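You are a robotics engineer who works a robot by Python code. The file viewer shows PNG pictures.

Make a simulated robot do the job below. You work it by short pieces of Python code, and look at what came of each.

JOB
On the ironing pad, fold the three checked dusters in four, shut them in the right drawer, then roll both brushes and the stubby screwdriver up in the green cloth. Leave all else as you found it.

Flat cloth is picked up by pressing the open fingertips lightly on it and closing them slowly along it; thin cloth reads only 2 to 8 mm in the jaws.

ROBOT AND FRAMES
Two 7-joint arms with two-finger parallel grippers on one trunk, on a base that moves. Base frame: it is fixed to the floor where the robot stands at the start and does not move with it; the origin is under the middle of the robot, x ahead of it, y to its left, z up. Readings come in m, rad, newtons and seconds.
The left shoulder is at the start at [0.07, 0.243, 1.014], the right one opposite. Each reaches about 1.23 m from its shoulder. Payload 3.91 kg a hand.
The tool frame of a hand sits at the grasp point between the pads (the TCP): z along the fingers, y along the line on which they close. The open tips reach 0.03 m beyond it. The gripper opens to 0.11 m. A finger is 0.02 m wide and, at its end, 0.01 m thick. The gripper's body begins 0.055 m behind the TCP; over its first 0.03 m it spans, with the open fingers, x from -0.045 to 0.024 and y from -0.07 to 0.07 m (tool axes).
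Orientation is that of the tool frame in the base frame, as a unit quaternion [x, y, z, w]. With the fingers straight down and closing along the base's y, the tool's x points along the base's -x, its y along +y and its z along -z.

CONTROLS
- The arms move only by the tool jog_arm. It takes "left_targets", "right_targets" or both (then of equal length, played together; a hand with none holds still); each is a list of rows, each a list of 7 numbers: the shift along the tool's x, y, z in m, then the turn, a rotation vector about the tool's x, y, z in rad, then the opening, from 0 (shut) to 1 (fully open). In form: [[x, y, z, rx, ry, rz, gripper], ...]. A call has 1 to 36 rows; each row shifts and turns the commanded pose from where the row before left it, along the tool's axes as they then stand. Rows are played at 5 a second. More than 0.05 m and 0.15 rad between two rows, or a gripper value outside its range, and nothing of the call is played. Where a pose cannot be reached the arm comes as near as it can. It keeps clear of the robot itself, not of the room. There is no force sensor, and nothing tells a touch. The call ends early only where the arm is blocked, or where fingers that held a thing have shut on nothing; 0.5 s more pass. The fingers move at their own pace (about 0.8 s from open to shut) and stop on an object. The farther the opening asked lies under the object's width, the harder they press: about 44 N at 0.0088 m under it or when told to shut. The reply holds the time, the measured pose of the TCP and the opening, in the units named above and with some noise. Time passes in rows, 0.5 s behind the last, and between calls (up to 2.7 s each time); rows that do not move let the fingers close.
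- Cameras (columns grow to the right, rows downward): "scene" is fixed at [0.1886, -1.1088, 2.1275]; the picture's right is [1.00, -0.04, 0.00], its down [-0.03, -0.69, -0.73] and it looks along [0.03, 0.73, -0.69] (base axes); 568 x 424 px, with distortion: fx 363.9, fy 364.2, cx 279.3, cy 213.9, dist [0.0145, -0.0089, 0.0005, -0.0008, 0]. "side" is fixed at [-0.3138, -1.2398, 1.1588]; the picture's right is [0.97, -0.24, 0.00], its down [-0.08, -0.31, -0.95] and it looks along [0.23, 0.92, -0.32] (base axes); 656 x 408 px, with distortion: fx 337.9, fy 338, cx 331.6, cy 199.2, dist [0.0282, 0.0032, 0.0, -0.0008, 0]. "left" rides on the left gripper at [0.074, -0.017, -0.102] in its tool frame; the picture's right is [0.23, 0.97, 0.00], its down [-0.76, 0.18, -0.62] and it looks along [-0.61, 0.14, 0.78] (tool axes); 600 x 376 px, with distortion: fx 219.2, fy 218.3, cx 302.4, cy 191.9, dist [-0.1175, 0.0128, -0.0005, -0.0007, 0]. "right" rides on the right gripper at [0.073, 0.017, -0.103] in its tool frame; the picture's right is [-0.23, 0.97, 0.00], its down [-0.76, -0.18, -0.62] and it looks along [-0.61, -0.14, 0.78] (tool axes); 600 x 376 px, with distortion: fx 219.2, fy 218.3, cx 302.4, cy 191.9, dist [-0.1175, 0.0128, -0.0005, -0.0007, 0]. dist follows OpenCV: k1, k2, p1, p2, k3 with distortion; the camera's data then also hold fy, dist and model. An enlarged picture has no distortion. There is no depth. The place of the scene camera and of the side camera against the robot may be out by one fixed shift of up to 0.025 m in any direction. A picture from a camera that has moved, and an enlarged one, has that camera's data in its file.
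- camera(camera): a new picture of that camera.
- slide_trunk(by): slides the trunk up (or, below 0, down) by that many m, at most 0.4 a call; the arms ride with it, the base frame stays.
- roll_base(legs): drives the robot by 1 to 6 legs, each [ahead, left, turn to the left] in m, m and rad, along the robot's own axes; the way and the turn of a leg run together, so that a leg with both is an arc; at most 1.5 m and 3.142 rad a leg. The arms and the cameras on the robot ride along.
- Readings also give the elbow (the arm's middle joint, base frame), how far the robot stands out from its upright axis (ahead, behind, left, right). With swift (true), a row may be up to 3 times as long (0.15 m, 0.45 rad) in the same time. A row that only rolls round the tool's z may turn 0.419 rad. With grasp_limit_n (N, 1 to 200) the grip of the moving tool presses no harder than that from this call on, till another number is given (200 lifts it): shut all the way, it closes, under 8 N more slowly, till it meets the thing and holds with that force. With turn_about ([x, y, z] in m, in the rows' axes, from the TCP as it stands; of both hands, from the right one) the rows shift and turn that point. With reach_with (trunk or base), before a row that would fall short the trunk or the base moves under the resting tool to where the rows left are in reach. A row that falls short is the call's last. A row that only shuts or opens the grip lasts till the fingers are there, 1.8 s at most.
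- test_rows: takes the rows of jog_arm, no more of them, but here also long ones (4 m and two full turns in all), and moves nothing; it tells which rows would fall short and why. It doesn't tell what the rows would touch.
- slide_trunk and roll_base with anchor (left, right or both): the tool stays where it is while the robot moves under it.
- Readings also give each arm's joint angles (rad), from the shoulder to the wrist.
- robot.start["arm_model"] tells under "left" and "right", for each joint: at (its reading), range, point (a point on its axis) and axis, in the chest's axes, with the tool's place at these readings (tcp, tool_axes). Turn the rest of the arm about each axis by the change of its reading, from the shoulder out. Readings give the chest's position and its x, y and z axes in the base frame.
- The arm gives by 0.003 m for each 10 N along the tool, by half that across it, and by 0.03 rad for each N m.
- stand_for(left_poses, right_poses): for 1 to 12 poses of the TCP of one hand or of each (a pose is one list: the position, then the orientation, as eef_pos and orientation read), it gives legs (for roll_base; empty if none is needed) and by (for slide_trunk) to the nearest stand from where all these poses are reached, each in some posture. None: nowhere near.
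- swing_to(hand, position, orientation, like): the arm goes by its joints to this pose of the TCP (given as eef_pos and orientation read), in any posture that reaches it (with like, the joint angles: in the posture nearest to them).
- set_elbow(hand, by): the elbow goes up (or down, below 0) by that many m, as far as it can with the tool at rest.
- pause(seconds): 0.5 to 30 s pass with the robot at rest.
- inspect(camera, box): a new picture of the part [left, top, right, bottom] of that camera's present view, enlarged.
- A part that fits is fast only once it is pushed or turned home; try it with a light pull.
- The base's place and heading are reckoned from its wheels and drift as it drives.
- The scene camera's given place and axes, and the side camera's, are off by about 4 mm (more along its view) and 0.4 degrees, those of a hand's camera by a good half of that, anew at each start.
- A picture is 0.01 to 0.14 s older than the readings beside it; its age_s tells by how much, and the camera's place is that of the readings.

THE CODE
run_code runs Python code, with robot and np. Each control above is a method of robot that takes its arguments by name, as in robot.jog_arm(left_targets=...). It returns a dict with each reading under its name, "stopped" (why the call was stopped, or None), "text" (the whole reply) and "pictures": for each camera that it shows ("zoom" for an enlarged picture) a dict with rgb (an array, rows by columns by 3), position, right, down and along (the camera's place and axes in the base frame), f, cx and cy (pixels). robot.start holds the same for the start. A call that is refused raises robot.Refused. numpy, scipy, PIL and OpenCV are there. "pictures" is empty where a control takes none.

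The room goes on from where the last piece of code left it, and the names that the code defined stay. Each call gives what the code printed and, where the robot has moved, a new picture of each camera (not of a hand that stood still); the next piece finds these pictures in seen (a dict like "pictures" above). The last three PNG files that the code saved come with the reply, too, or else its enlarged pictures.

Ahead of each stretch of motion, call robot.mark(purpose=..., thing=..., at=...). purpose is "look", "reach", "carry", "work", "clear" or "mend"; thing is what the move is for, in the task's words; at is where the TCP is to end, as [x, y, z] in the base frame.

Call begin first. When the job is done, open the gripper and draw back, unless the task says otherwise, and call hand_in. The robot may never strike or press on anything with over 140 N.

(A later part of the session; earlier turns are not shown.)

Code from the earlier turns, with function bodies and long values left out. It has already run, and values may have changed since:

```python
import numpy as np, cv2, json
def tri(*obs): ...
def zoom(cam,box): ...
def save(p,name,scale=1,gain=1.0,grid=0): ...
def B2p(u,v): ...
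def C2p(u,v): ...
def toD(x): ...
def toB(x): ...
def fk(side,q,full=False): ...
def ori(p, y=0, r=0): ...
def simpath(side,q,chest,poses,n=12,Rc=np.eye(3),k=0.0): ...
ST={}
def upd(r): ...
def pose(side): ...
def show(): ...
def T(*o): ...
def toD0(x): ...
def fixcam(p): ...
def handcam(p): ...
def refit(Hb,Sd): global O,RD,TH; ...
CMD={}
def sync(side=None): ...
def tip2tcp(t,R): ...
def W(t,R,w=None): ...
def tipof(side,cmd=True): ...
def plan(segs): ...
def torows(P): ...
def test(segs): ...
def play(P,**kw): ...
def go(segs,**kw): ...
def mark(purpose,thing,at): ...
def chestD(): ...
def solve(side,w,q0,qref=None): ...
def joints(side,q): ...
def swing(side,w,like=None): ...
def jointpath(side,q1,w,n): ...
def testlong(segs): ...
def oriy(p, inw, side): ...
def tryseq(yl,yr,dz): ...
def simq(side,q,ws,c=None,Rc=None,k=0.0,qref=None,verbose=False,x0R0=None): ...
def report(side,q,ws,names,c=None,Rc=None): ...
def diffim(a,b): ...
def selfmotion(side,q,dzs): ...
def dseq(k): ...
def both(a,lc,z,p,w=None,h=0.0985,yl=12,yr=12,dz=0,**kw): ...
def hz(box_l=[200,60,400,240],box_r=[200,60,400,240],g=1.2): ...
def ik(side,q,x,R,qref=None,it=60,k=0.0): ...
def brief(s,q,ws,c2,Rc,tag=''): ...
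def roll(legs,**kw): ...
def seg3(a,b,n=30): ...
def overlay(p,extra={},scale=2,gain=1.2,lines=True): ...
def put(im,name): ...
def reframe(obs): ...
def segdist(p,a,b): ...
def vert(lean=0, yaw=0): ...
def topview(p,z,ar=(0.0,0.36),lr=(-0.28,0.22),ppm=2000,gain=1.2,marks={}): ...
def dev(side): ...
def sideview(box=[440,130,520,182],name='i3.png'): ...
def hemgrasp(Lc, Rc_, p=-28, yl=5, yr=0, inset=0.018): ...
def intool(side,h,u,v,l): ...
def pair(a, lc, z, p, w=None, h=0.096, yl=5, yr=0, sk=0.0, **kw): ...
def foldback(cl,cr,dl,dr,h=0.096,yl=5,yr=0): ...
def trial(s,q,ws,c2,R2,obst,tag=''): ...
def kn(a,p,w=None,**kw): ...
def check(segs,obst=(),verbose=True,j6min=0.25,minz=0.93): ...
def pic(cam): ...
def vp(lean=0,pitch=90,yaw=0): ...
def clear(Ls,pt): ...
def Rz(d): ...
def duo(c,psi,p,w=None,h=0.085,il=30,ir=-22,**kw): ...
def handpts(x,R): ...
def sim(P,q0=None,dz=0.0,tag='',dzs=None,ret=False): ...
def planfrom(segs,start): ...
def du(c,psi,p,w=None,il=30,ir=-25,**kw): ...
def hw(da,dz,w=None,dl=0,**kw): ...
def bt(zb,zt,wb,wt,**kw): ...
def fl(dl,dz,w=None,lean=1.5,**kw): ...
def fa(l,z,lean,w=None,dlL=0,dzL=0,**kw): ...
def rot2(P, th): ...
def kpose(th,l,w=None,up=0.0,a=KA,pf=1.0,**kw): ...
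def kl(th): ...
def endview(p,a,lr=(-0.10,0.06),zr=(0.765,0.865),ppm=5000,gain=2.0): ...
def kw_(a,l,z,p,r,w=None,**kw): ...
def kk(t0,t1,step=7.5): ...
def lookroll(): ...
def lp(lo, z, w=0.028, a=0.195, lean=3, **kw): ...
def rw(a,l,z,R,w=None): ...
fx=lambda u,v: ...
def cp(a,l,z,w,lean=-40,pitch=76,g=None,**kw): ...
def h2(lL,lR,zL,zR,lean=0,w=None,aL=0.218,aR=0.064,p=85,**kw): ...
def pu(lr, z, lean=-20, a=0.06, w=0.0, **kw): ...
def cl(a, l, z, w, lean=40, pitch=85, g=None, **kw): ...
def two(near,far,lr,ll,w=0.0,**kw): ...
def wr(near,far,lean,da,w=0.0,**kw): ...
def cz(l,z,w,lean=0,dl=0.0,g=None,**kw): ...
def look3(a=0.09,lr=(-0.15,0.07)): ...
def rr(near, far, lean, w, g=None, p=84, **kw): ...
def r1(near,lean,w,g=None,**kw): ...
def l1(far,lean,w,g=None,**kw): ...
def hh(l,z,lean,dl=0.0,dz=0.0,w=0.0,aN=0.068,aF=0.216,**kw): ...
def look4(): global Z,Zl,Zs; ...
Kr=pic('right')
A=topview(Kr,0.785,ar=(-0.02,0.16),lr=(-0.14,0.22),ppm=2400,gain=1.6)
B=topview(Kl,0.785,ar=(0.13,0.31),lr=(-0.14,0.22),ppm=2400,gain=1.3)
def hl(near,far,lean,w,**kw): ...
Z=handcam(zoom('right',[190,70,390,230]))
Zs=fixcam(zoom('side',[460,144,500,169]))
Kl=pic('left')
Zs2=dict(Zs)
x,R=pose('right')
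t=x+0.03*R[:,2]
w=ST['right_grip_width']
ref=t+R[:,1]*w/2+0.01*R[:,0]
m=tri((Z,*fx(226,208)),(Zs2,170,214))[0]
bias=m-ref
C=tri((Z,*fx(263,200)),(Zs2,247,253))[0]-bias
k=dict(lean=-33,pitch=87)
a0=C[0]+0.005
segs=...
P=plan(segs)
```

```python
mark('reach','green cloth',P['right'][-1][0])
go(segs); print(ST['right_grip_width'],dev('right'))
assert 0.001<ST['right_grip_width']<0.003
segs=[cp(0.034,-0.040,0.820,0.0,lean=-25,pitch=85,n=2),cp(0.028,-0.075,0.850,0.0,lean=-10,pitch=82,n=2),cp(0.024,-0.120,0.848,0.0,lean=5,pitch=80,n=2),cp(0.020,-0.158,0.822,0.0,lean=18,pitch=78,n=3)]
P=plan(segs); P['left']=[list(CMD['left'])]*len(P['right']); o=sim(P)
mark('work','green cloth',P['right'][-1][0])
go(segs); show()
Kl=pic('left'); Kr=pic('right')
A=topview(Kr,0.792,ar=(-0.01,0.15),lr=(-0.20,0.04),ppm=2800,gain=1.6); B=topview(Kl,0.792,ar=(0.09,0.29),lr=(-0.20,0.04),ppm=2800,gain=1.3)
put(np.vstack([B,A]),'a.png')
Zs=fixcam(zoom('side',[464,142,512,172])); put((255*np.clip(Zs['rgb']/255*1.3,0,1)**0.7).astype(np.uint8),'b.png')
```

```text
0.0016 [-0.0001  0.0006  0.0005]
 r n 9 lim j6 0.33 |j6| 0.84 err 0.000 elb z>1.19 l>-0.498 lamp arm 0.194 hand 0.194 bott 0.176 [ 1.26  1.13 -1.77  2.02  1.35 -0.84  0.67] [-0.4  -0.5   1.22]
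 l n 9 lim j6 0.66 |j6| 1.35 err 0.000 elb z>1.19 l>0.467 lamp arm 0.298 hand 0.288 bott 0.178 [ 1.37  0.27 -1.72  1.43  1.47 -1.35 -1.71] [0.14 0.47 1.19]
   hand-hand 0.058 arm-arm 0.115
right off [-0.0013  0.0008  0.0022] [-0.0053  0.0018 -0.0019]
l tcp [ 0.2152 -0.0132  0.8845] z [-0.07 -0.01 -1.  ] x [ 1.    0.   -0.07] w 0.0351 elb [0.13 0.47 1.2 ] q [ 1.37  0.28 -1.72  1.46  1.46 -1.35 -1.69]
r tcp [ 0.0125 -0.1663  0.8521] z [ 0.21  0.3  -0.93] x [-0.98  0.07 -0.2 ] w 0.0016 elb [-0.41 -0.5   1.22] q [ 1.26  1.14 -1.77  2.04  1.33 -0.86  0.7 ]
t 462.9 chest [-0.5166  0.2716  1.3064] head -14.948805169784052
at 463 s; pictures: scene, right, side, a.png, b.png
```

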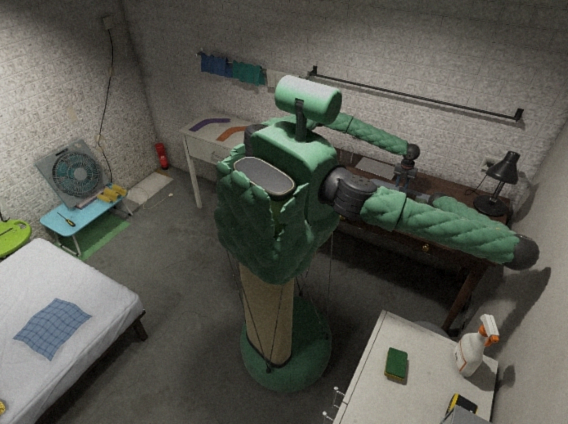

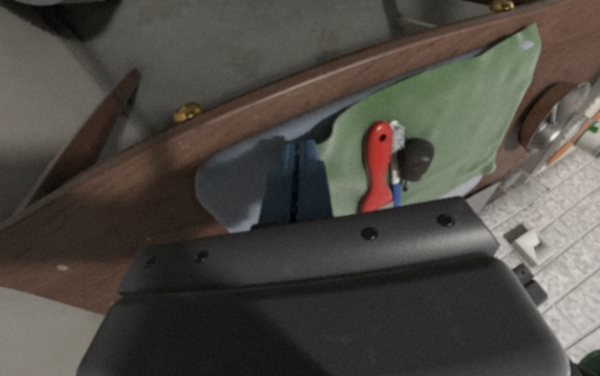

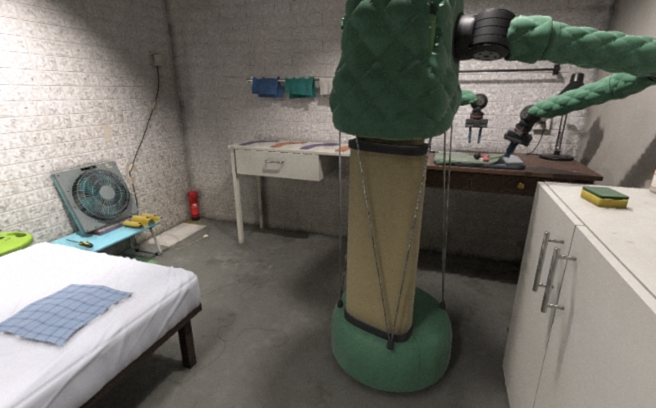

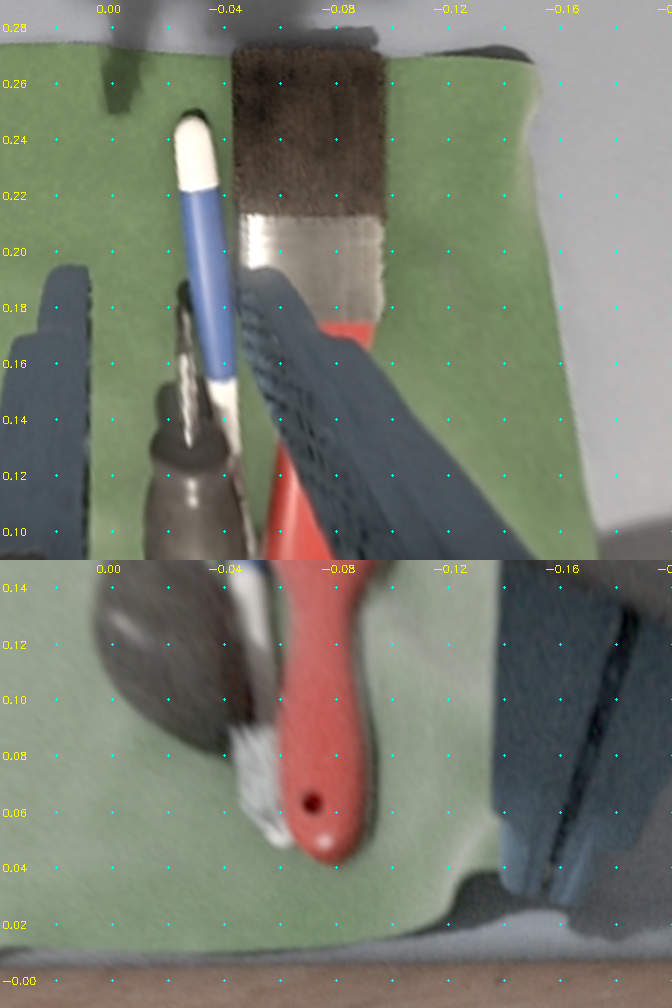

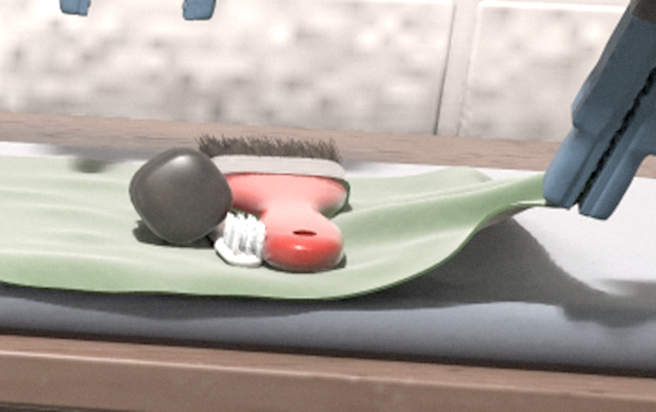

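```python
segs=[cp(0.019,-0.171,0.797,0.0,lean=15,pitch=80,n=2),dict(right=W([0.019,-0.173,0.798],vp(15,80,0),0.018),n=2),dict(right=W([0.026,-0.180,0.825],vp(12,80,0),0.025),n=2),
      dict(right=W([0.085,-0.06,0.845],vp(3,79,0),0.044)),dict(right=W([0.098,-0.029,0.835],vp(0,78,0),0.044),left=W([0.232,-0.027,0.825],vp(0,78,186),0.024),n=2)]
P=plan(segs); o=sim(P)
mark('reach','stubby screwdriver',P['right'][-1][0])
go(segs); show(); print(dev('right'),dev('left'))
Z=handcam(zoom('right',[200,80,400,230])); Zl=handcam(zoom('left',[220,60,420,210]))
A=topview(Z,0.80,ar=(0.03,0.16),lr=(-0.10,0.02),ppm=4500,gain=1.6); B=topview(Zl,0.793,ar=(0.17,0.29),lr=(-0.10,0.02),ppm=4500,gain=1.3)
put(np.vstack([B,A]),'a.png')
Zs=fixcam(zoom('side',[464,142,500,166])); put((255*np.clip(Zs['rgb']/255*1.3,0,1)**0.7).astype(np.uint8),'b.png')
```

```text
l n 12 lim j2 0.62 |j6| 1.35 err 0.000 elb z>1.16 l>0.438 lamp arm 0.295 hand 0.281 bott 0.164 [ 1.31  0.22 -1.68  1.25  1.59 -1.37 -1.76] [0.12 0.44 1.16]
 r n 12 lim j4 0.49 |j6| 0.86 err 0.000 elb z>1.20 l>-0.498 lamp arm 0.181 hand 0.178 bott 0.178 [ 1.33  0.77 -1.79  1.99  1.05 -1.19  1.09] [-0.22 -0.42  1.2 ]
   hand-hand 0.020 arm-arm 0.098
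l tcp [ 0.2374 -0.0279  0.8534] z [-0.21 -0.03 -0.98] x [ 0.97  0.11 -0.21] w 0.0241 elb [0.12 0.45 1.17] q [ 1.31  0.23 -1.67  1.28  1.57 -1.36 -1.73]
r tcp [ 0.0922 -0.0286  0.864 ] z [ 0.2  -0.01 -0.98] x [-0.98 -0.   -0.2 ] w 0.0444 elb [-0.23 -0.42  1.2 ] q [ 1.34  0.78 -1.8   2.01  1.04 -1.2   1.1 ]
t 466.5 chest [-0.5146  0.2728  1.3065] head -14.948805169784052
[ 0.0005  0.0004 -0.0003] [-0.0008 -0.0016 -0.0009]
at 467 s; pictures: scene, right, left, side, a.png, b.png
```

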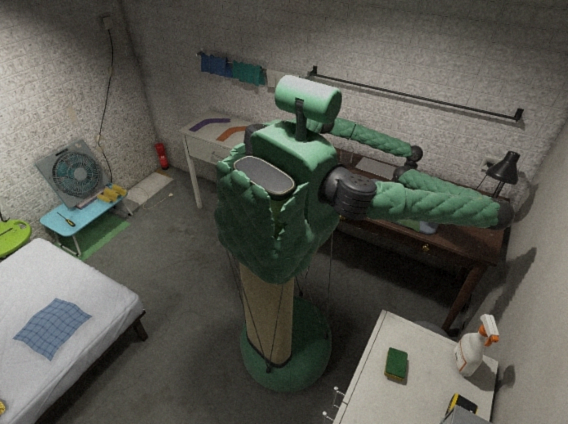

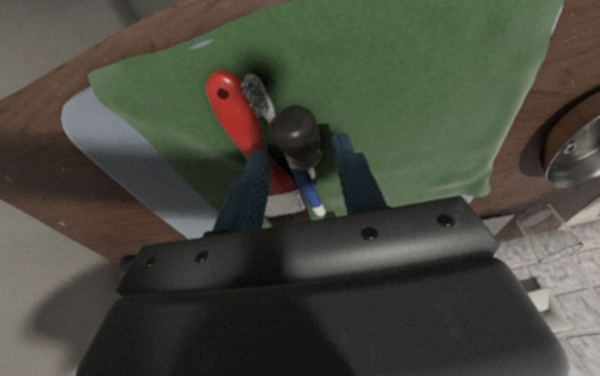

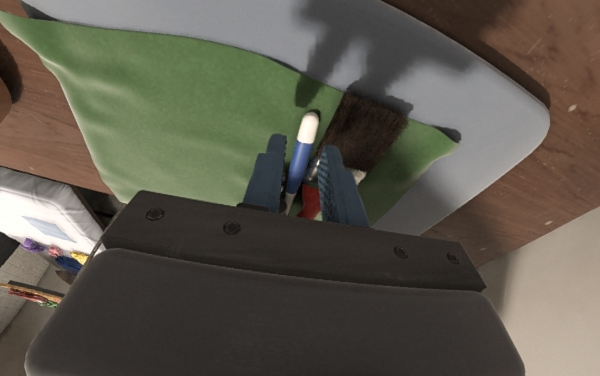

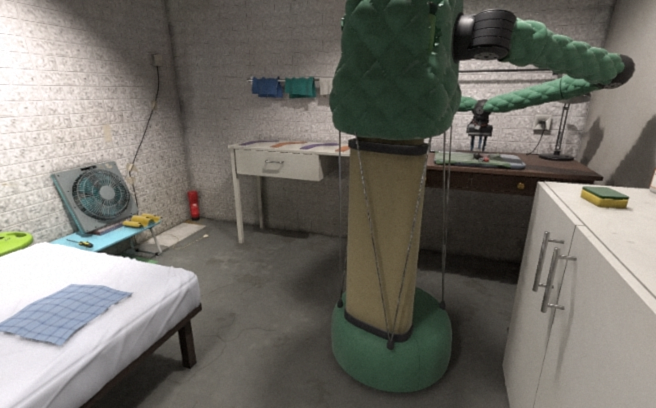

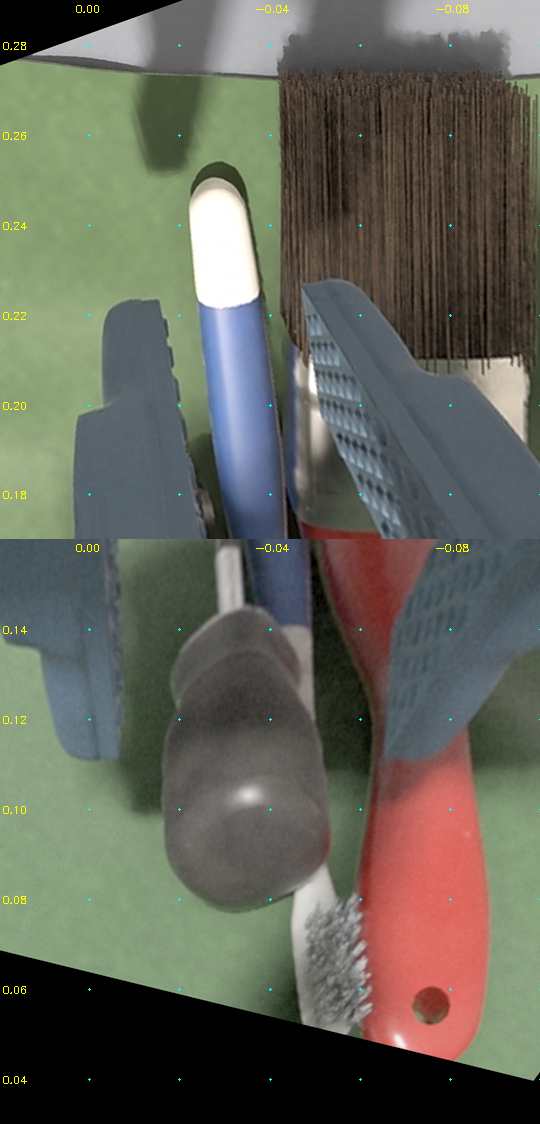

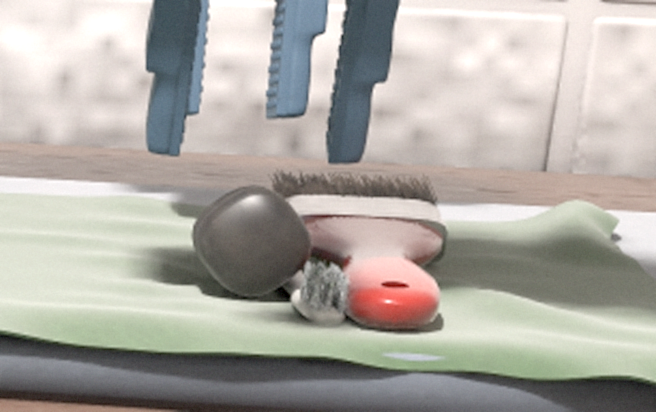

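```python
R78=vp(0,78,0)
segs=[dict(right=W([0.101,-0.0285,0.815],R78,0.041),n=1),dict(right=W([0.102,-0.0285,0.7995],R78,0.041),n=2),dict(right=W([0.102,-0.0285,0.7995],R78,0.0),n=1)]
mark('reach','stubby screwdriver',plan(segs)['right'][-1][0])
go(segs,grasp_limit_n=30); print(ST['right_grip_width'],dev('right'))
assert 0.028<ST['right_grip_width']<0.038
segs=[dict(right=W([0.098,-0.027,0.825],R78,0.0),n=2),dict(right=W([0.075,-0.06,0.845],R78,0.0),n=2),dict(right=W([0.050,-0.105,0.840],R78,0.0),n=2)]
mark('carry','stubby screwdriver',plan(segs)['right'][-1][0])
go(segs); show()
Kl=pic('left'); put(topview(Kl,0.793,ar=(0.08,0.29),lr=(-0.11,0.03),ppm=4000,gain=1.3),'a.png')
Zs=fixcam(zoom('side',[464,142,504,168])); put((255*np.clip(Zs['rgb']/255*1.3,0,1)**0.7).astype(np.uint8),'b.png')
```

```text
0.0356 [0.0001 0.0004 0.001 ]
l tcp [ 0.2372 -0.0278  0.8535] z [-0.21 -0.03 -0.98] x [ 0.97  0.11 -0.21] w 0.0241 elb [0.12 0.45 1.17] q [ 1.31  0.23 -1.67  1.28  1.57 -1.36 -1.73]
r tcp [ 0.043  -0.1037  0.871 ] z [ 0.21 -0.01 -0.98] x [-0.98 -0.   -0.21] w 0.0356 elb [-0.31 -0.46  1.22] q [ 1.35  0.95 -1.82  2.1   1.03 -1.17  1.02]
t 470.5 chest [-0.5162  0.2717  1.3066] head -14.948805169784052
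at 470 s; pictures: scene, right, side, a.png, b.png
```

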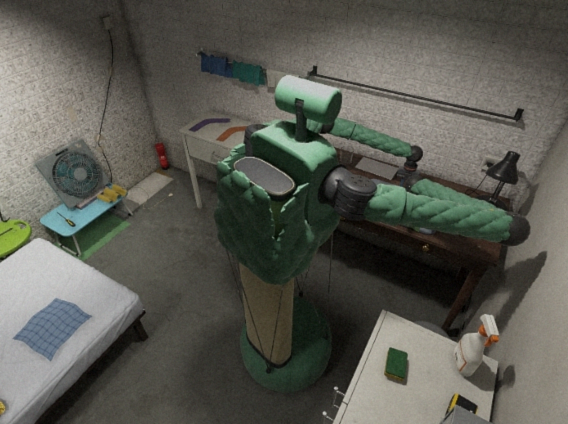

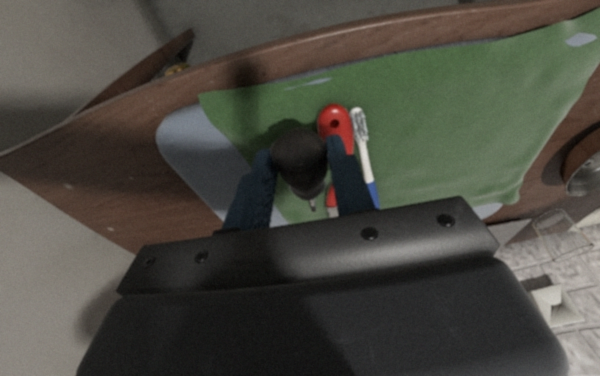

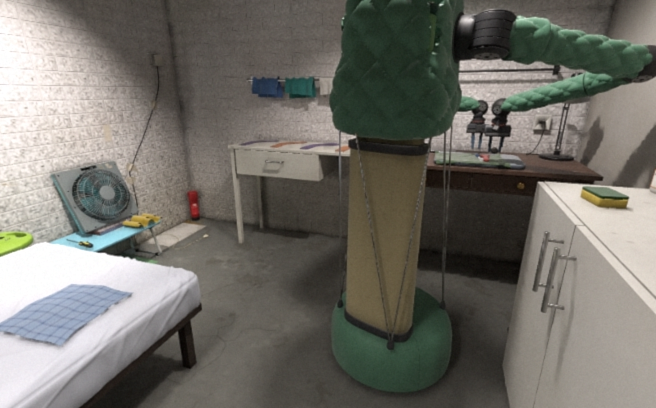

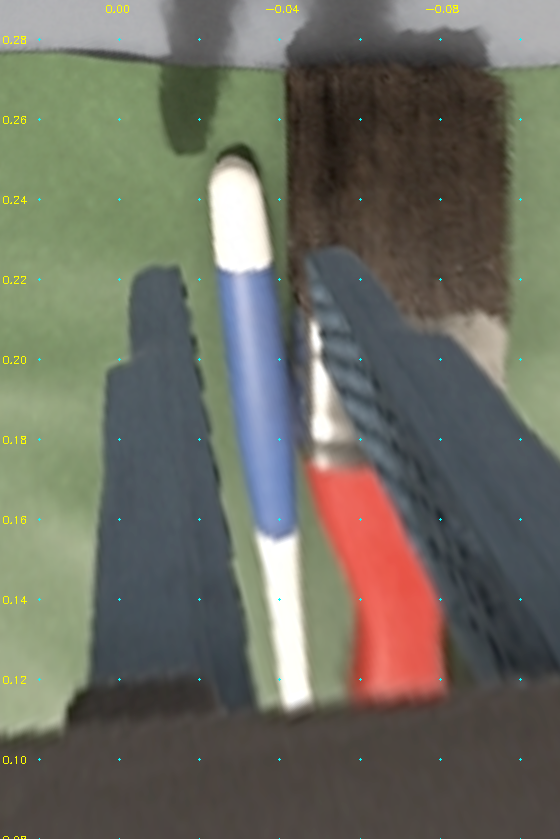

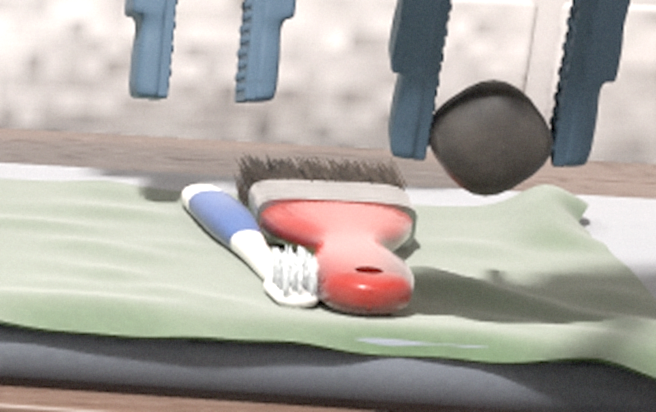

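```python
Rt=vp(0,82,186)
segs=[dict(right=W([0.025,-0.135,0.838],R78,0.0),left=W([0.17,-0.035,0.822],Rt,0.018),n=2),dict(left=W([0.140,-0.0385,0.808],Rt,0.016),n=2)]
P=plan(segs); o=sim(P)
mark('reach','toothbrush',P['left'][-1][0])
go(segs); print(dev('left'))
Zl=handcam(zoom('left',[240,70,380,200])); put(Zl['rgb'],'a.png')
Zs=fixcam(zoom('side',[464,144,494,164])); put((255*np.clip(Zs['rgb']/255*1.3,0,1)**0.7).astype(np.uint8),'b.png')
```

```text
l n 4 lim j2 0.63 |j6| 1.32 err 0.000 elb z>1.16 l>0.444 lamp arm 0.278 hand 0.276 bott 0.157 [ 1.29  0.23 -1.73  1.47  1.46 -1.32 -1.53] [0.12 0.45 1.16]
 r n 4 lim j4 0.41 |j6| 1.12 err 0.000 elb z>1.22 l>-0.483 lamp arm 0.238 hand 0.230 bott 0.234 [ 1.34  1.02 -1.83  2.1   1.03 -1.12  0.97] [-0.34 -0.48  1.22]
   hand-hand 0.038 arm-arm 0.117
[-0.0008 -0.0019 -0.0008]
at 472 s; pictures: scene, right, left, side, a.png, b.png
```

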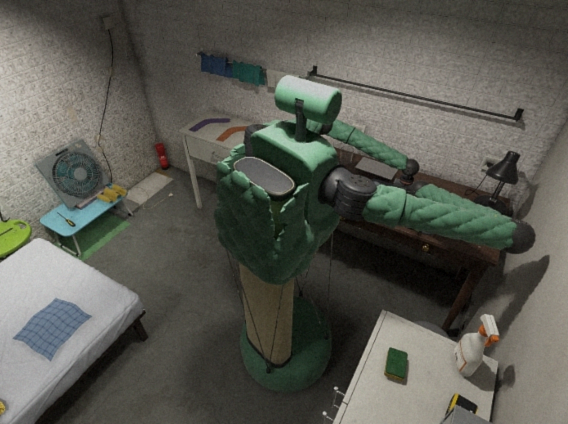

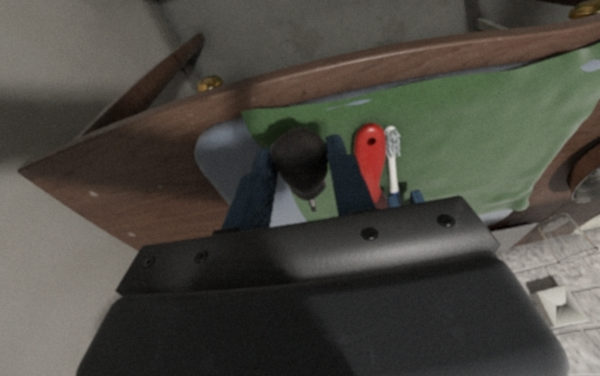

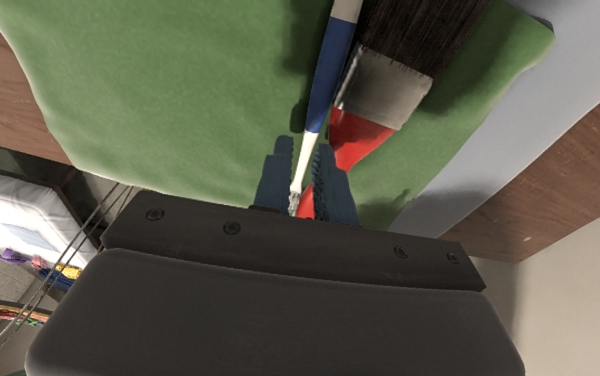

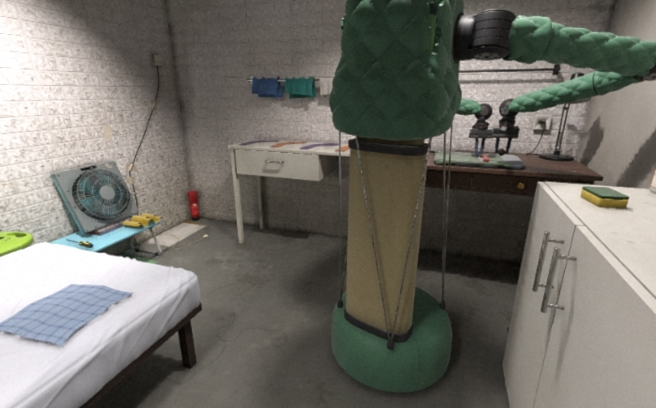

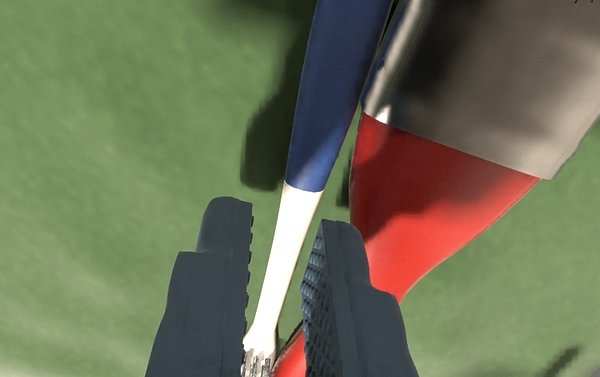

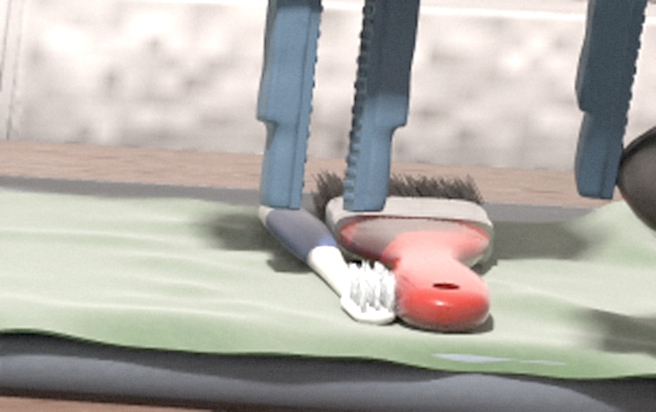

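```python
segs=[dict(left=W([0.136,-0.0388,0.7895],Rt,0.016),n=3),dict(left=W([0.136,-0.0388,0.7895],Rt,0.0),n=1)]
go(segs,grasp_limit_n=25); print(ST['left_grip_width'],dev('left'))
assert 0.004<ST['left_grip_width']<0.014
R0_=vp(0,82,180)
segs=[dict(left=W([0.136,-0.037,0.815],Rt,0.0),n=2),dict(left=W([0.140,-0.068,0.816],R0_,0.0),n=2)]
P=plan(segs); P['right']=[list(CMD['right'])]*len(P['left']); o=sim(P)
mark('carry','toothbrush',P['left'][-1][0])
go(segs); print(dev('left'),ST['left_grip_width'])
Zl=handcam(zoom('left',[220,0,420,220])); put(Zl['rgb'],'a.png')
Zs=fixcam(zoom('side',[466,144,496,164])); put((255*np.clip(Zs['rgb']/255*1.3,0,1)**0.7).astype(np.uint8),'b.png')
```

```text
0.0101 [-0.0007 -0.0016 -0.0012]
 l n 4 lim j2 0.57 |j6| 1.31 err 0.000 elb z>1.15 l>0.413 lamp arm 0.245 hand 0.249 bott 0.156 [ 1.31  0.17 -1.73  1.41  1.49 -1.34 -1.63] [0.12 0.41 1.16]
 r n 4 lim j4 0.41 |j6| 1.13 err 0.000 elb z>1.22 l>-0.482 lamp arm 0.239 hand 0.230 bott 0.233 [ 1.34  1.02 -1.83  2.1   1.03 -1.13  0.97] [-0.34 -0.48  1.22]
   hand-hand 0.025 arm-arm 0.104
[-0.0003 -0.0022 -0.0004] 0.0101
at 475 s; pictures: scene, left, side, a.png, b.png
```

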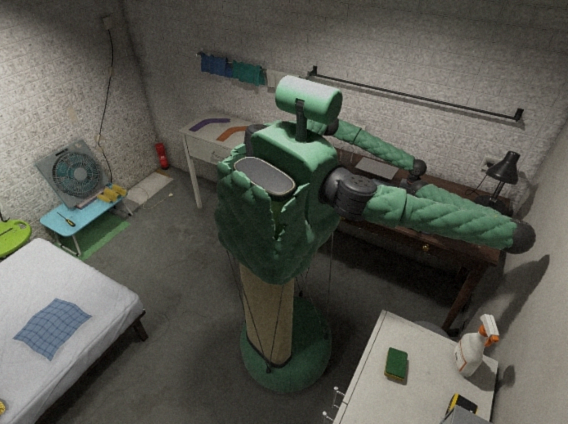

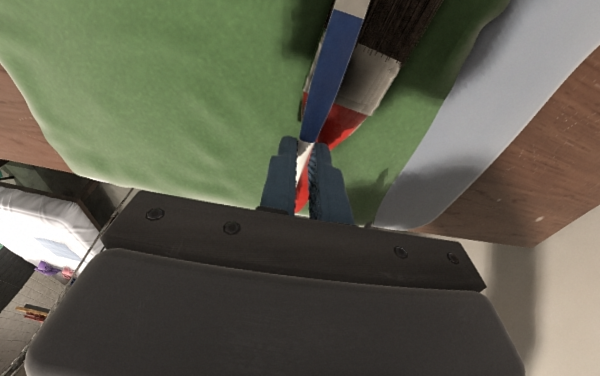

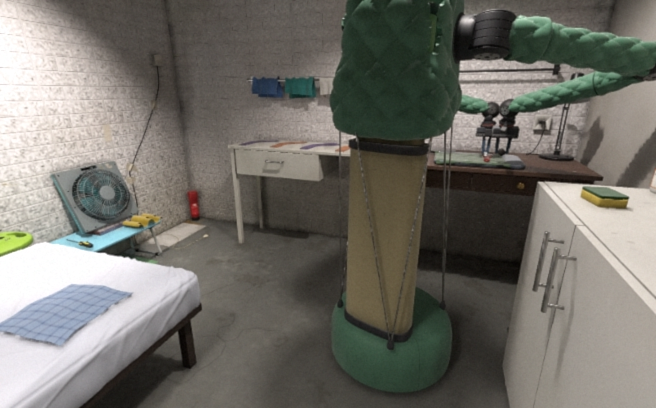

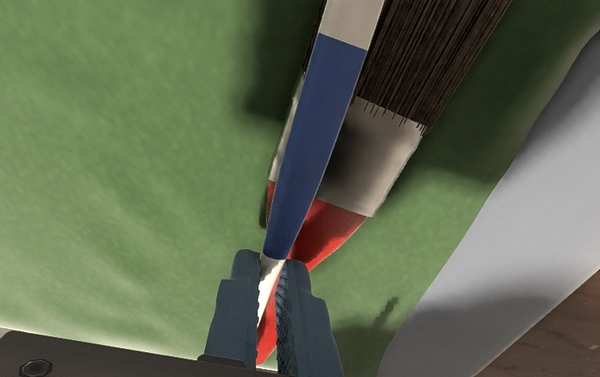

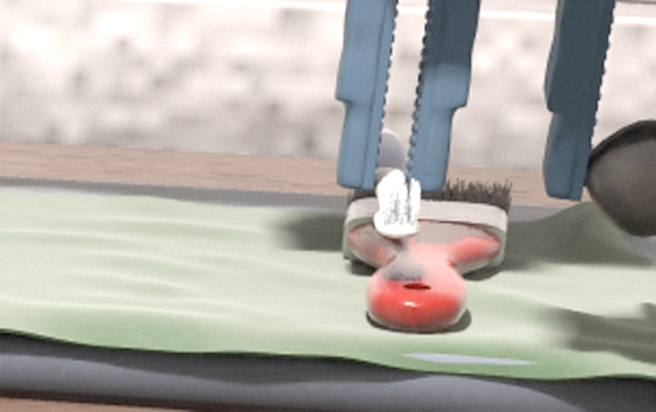

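```python
go([dict(left=W([0.140,-0.0735,0.813],R0_,0.0),n=1),dict(left=W([0.140,-0.0735,0.8075],R0_,0.0),n=2)]); print(dev('left'))
Rf=vp(0,86,180)
segs=[dict(left=W([0.140,-0.0735,0.8075],R0_,0.024),n=3),dict(left=W([0.160,-0.0725,0.818],vp(0,84,180),0.05),n=2),dict(left=W([0.190,-0.0715,0.815],Rf,0.066),n=2)]
mark('reach','paintbrush',plan(segs)['left'][-1][0])
go(segs); print(dev('left'))
Zl=handcam(zoom('left',[200,20,420,230])); put(Zl['rgb'],'a.png')
Zs=fixcam(zoom('side',[466,144,496,164])); put((255*np.clip(Zs['rgb']/255*1.3,0,1)**0.7).astype(np.uint8),'b.png')
```

```text
[-0.0015 -0.0017 -0.0006]
[-0.0003 -0.0016 -0.    ]
at 478 s; pictures: scene, left, side, a.png, b.png
```

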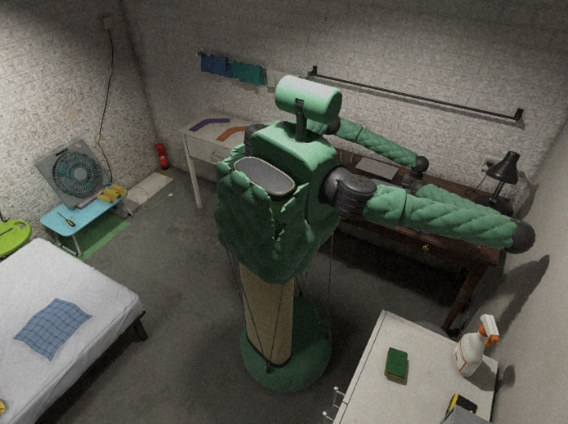

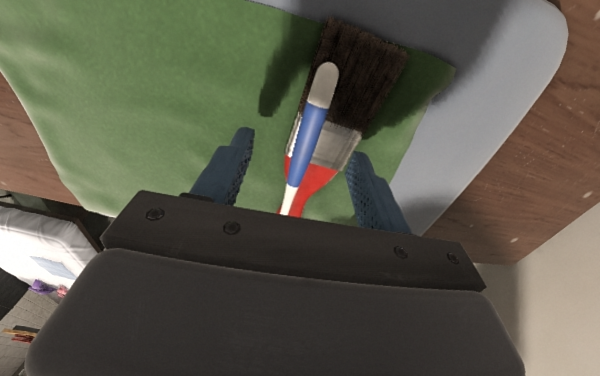

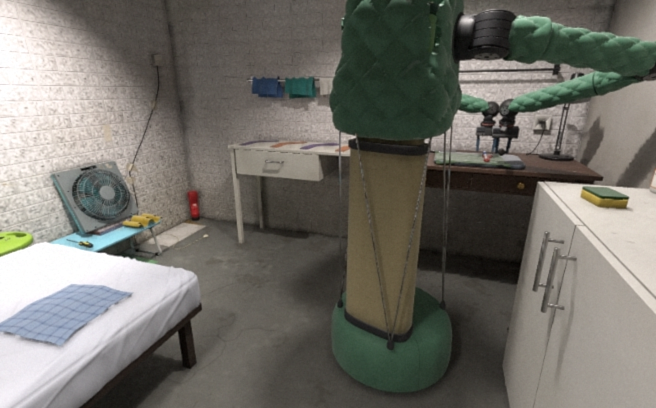

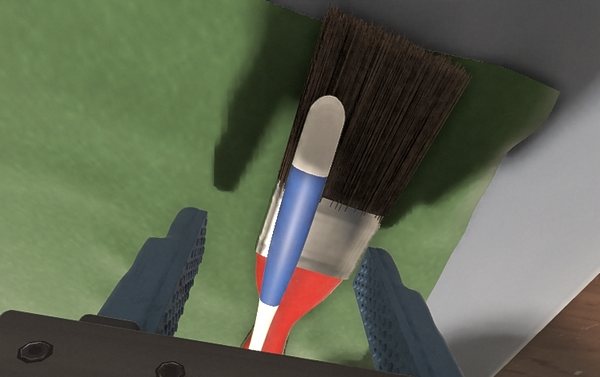

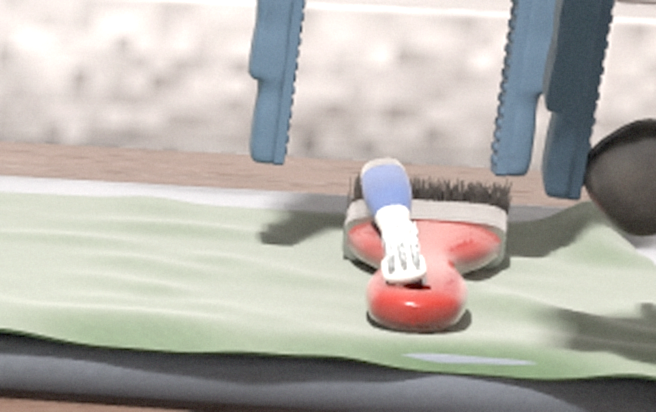

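```python
Kl=pic('left'); Kr=pic('right')
A=topview(Kr,0.795,ar=(0.0,0.15),lr=(-0.20,0.0),ppm=3600,gain=1.6); B=topview(Kl,0.797,ar=(0.12,0.29),lr=(-0.20,0.0),ppm=3600,gain=1.3)
put(np.vstack([B,A]),'a.png')
print(Kl['position'],Kr['position'])
```

```text
[ 0.2729 -0.0538  0.9418] [-0.0735 -0.117   0.9543]
at 478 s; pictures: a.png
```

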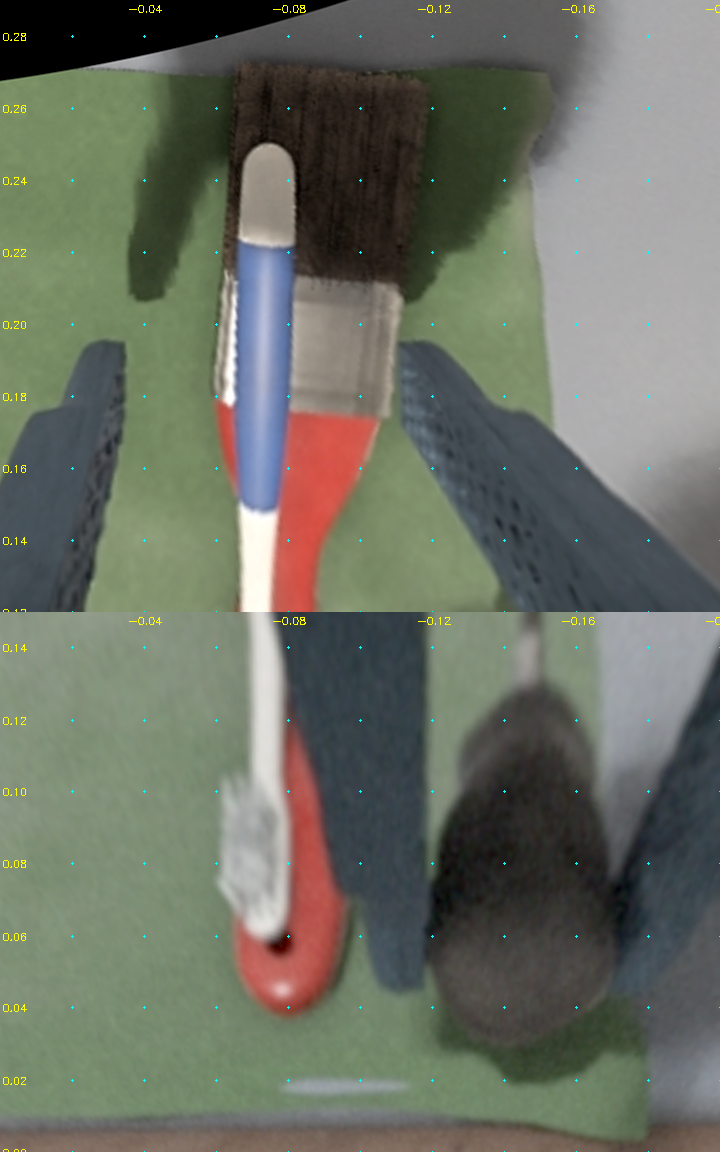

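```python
Rg=vp(0,86,176)
segs=[dict(left=W([0.182,-0.070,0.8068],Rf,0.024),n=2),dict(left=W([0.182,-0.070,0.8068],Rf,0.0),n=1)]
mark('mend','toothbrush',plan(segs)['left'][-1][0])
go(segs,grasp_limit_n=20); print(ST['left_grip_width'],dev('left'))
assert 0.008<ST['left_grip_width']<0.02
segs=[dict(left=W([0.182,-0.076,0.811],vp(0,86,178),0.0),n=1),dict(left=W([0.182,-0.0825,0.8072],Rg,0.0),n=2),dict(left=W([0.184,-0.0825,0.8072],Rg,0.03),n=2),dict(left=W([0.191,-0.0832,0.8072],Rg,0.064),n=2)]
go(segs); print(dev('left'))
Zl=handcam(zoom('left',[200,20,420,230])); put(Zl['rgb'],'a.png')
Zs=fixcam(zoom('side',[466,144,496,164])); put((255*np.clip(Zs['rgb']/255*1.3,0,1)**0.7).astype(np.uint8),'b.png')
```

```text
0.0133 [-0.0008 -0.0017  0.0011]
STOPPED: stopped in row 3 (left hand): the held thing left the tool; the commanded pose is now the measured one
time: 482.8
left_eef_pos: [0.9492, 0.3392, 0.839]
left_orientation: [0.895, 0.444, -0.03, 0.016]
left_grip_width: 0.0
left_joint angles: [1.325, 0.145, -1.74, 1.344, 1.435, -1.321, -1.707]
left_elbow: [0.512, 0.557, 1.169]
right_eef_pos: [0.9008, 0.1739, 0.8684]
right_orientation: [-0.467, 0.878, 0.044, 0.093]
right_grip_width: 0.0355
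right_joint angles: [1.346, 1.023, -1.831, 2.128, 1.021, -1.147, 0.986]
right_elbow: [0.983, -0.319, 1.228]
left joints allow a turn about the tool's z of: [1.222, -5.236]
trunk travel left (down, up): [-0.752, 0.188]
robot x, y, heading: [0.2515, -0.0448, 0.714]
stands out: [0.88, 0.27, 0.37, 0.78]
chest position: [0.2648, -0.0412, 1.3058]
chest axes: [[0.7547, 0.656, -0.0102], [-0.656, 0.7547, 0.0034], [0.0099, 0.0041, 0.9999]]
stopped in row 3 (left hand): the held thing left the tool; the commanded pose is now the measured one
left off [-0.0101  0.0018  0.0019] [-0.0021 -0.0017  0.016 ]
time: 482.8
left_eef_pos: [0.9492, 0.3392, 0.839]
left_orientation: [0.895, 0.444, -0.03, 0.016]
left_grip_width: 0.0
left_joint angles: [1.325, 0.145, -1.74, 1.344, 1.435, -1.321, -1.707]
left_elbow: [0.512, 0.557, 1.169]
right_eef_pos: [0.9008, 0.1739, 0.8684]
right_orientation: [-0.467, 0.878, 0.044, 0.093]
right_grip_width: 0.0355
right_joint angles: [1.346, 1.023, -1.831, 2.128, 1.021, -1.147, 0.986]
right_elbow: [0.983, -0.319, 1.228]
left joints allow a turn about the tool's z of: [1.222, -5.236]
trunk travel left (down, up): [-0.752, 0.188]
robot x, y, heading: [0.2515, -0.0448, 0.714]
stands out: [0.88, 0.27, 0.37, 0.78]
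chest position: [0.2648, -0.0412, 1.3058]
chest axes: [[0.7547, 0.656, -0.0102], [-0.656, 0.7547, 0.0034], [0.0099, 0.0041, 0.9999]]
stopped in row 3 (left hand): the held thing left the tool; the commanded pose is now the measured one
Traceback (most recent call last):
  File "code249", line 7, in <module>
    go(segs); print(dev('left'))
    ~~^^^^^^
  File "code15", line 54, in go
    def go(segs,**kw): return play(plan(segs),**kw)
                              ~~~~^^^^^^^^^^^^^^^^^
  File "code15", line 52, in play
    print(r['text']); raise RuntimeError('move fell short')
                      ^^^^^^^^^^^^^^^^^^^^^^^^^^^^^^^^^^^^^
RuntimeError: move fell short
at 483 s; pictures: scene, left, side
```

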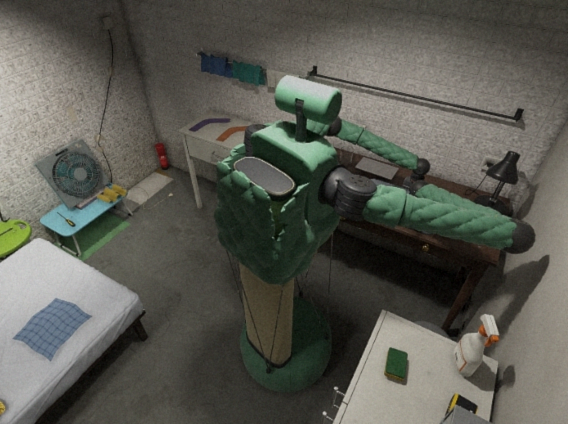

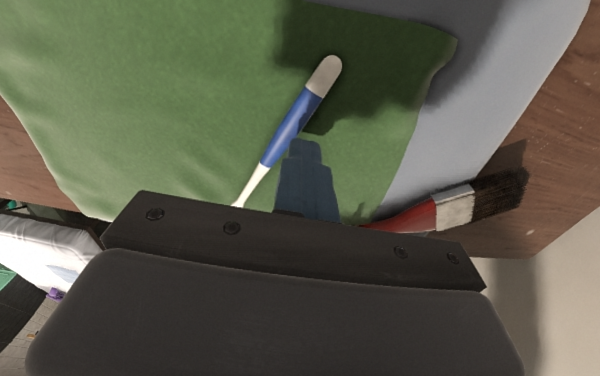

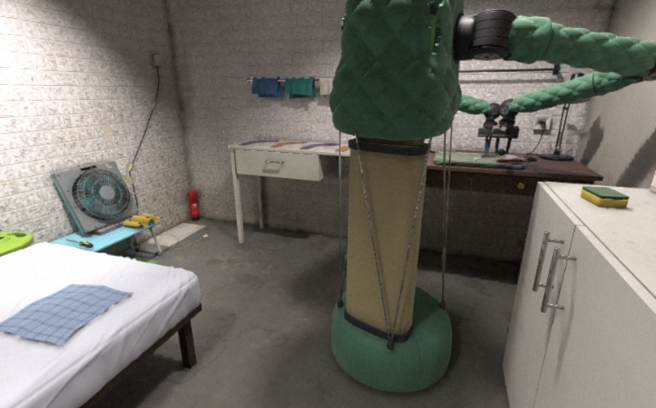

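```python
sync('left'); CMD['left'][2]=0.0
Kl=pic('left'); Kr=pic('right')
put(topview(Kr,0.793,ar=(-0.04,0.22),lr=(-0.32,0.04),ppm=2400,gain=1.6),'a.png')
put(topview(Kl,0.793,ar=(0.0,0.30),lr=(-0.32,0.04),ppm=2400,gain=1.3),'c.png')
Zs=fixcam(zoom('side',[470,138,536,180])); put((255*np.clip(Zs['rgb']/255*1.3,0,1)**0.7).astype(np.uint8),'b.png')
```

```text
at 483 s; pictures: a.png, c.png, b.png
```

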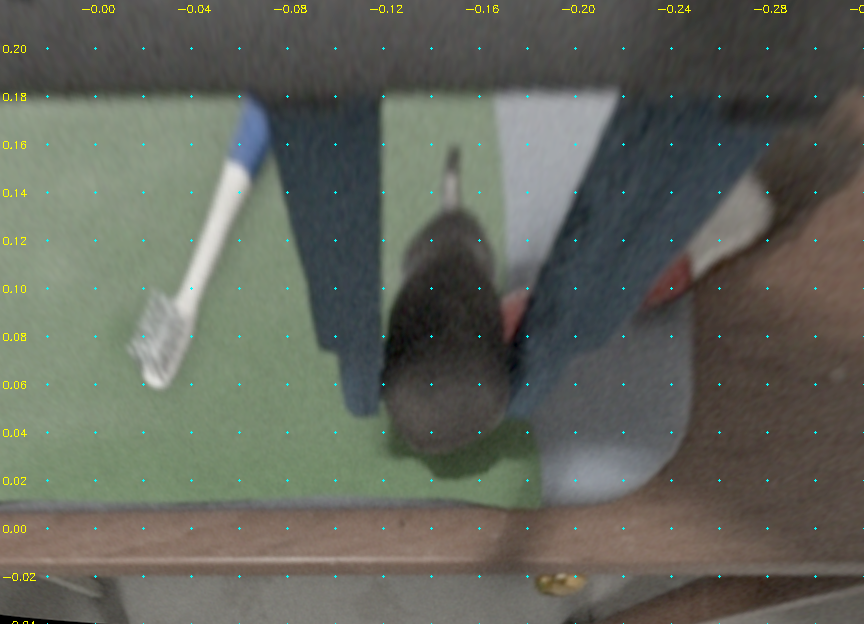

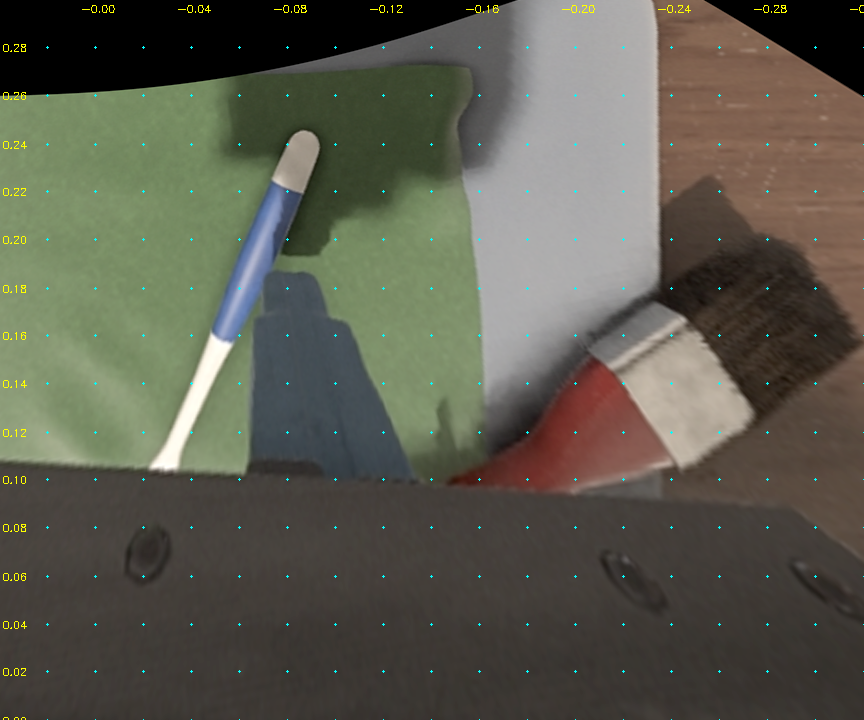

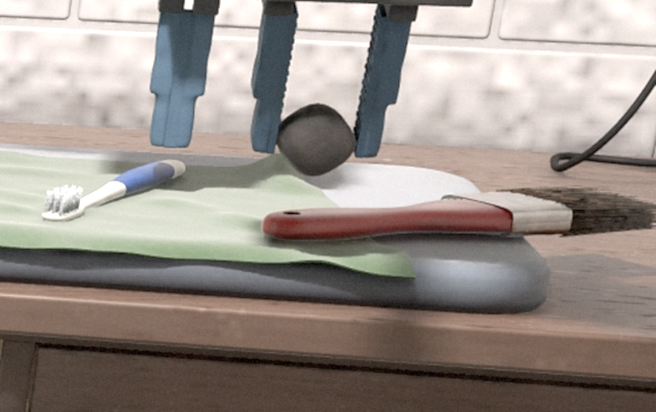

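```python
Rt=vp(0,84,180-20)
tb=np.array([0.140,-0.0415])
segs=[dict(left=W([0.168,-0.062,0.816],vp(0,85,170),0.02),n=1),dict(left=W([tb[0],tb[1],0.806],Rt,0.028),n=2),dict(left=W([tb[0],tb[1],0.7880],Rt,0.028),n=2),dict(left=W([tb[0],tb[1],0.7880],Rt,0.0),n=1)]
P=plan(segs); P['right']=[list(CMD['right'])]*len(P['left']); o=sim(P)
mark('mend','toothbrush',P['left'][-1][0])
go(segs,grasp_limit_n=20); print(ST['left_grip_width'],dev('left'))
Zl=handcam(zoom('left',[200,20,420,230])); put(Zl['rgb'],'a.png')
Zs=fixcam(zoom('side',[466,144,496,164])); put((255*np.clip(Zs['rgb']/255*1.3,0,1)**0.7).astype(np.uint8),'b.png')
```

```text
l n 6 lim j2 0.56 |j6| 1.32 err 0.000 elb z>1.16 l>0.413 lamp arm 0.246 hand 0.250 bott 0.163 [ 1.3   0.2  -1.78  1.44  1.44 -1.32 -1.95] [0.12 0.43 1.16]
 r n 6 lim j4 0.41 |j6| 1.13 err 0.000 elb z>1.22 l>-0.483 lamp arm 0.239 hand 0.230 bott 0.233 [ 1.34  1.02 -1.83  2.11  1.03 -1.13  0.97] [-0.34 -0.48  1.22]
   hand-hand 0.018 arm-arm 0.103
left off [-0.0002  0.      0.0026] [ 0.0009 -0.0027  0.003 ]
0.0093 [-0.0002  0.      0.0026]
at 486 s; pictures: scene, left, side, a.png, b.png
```

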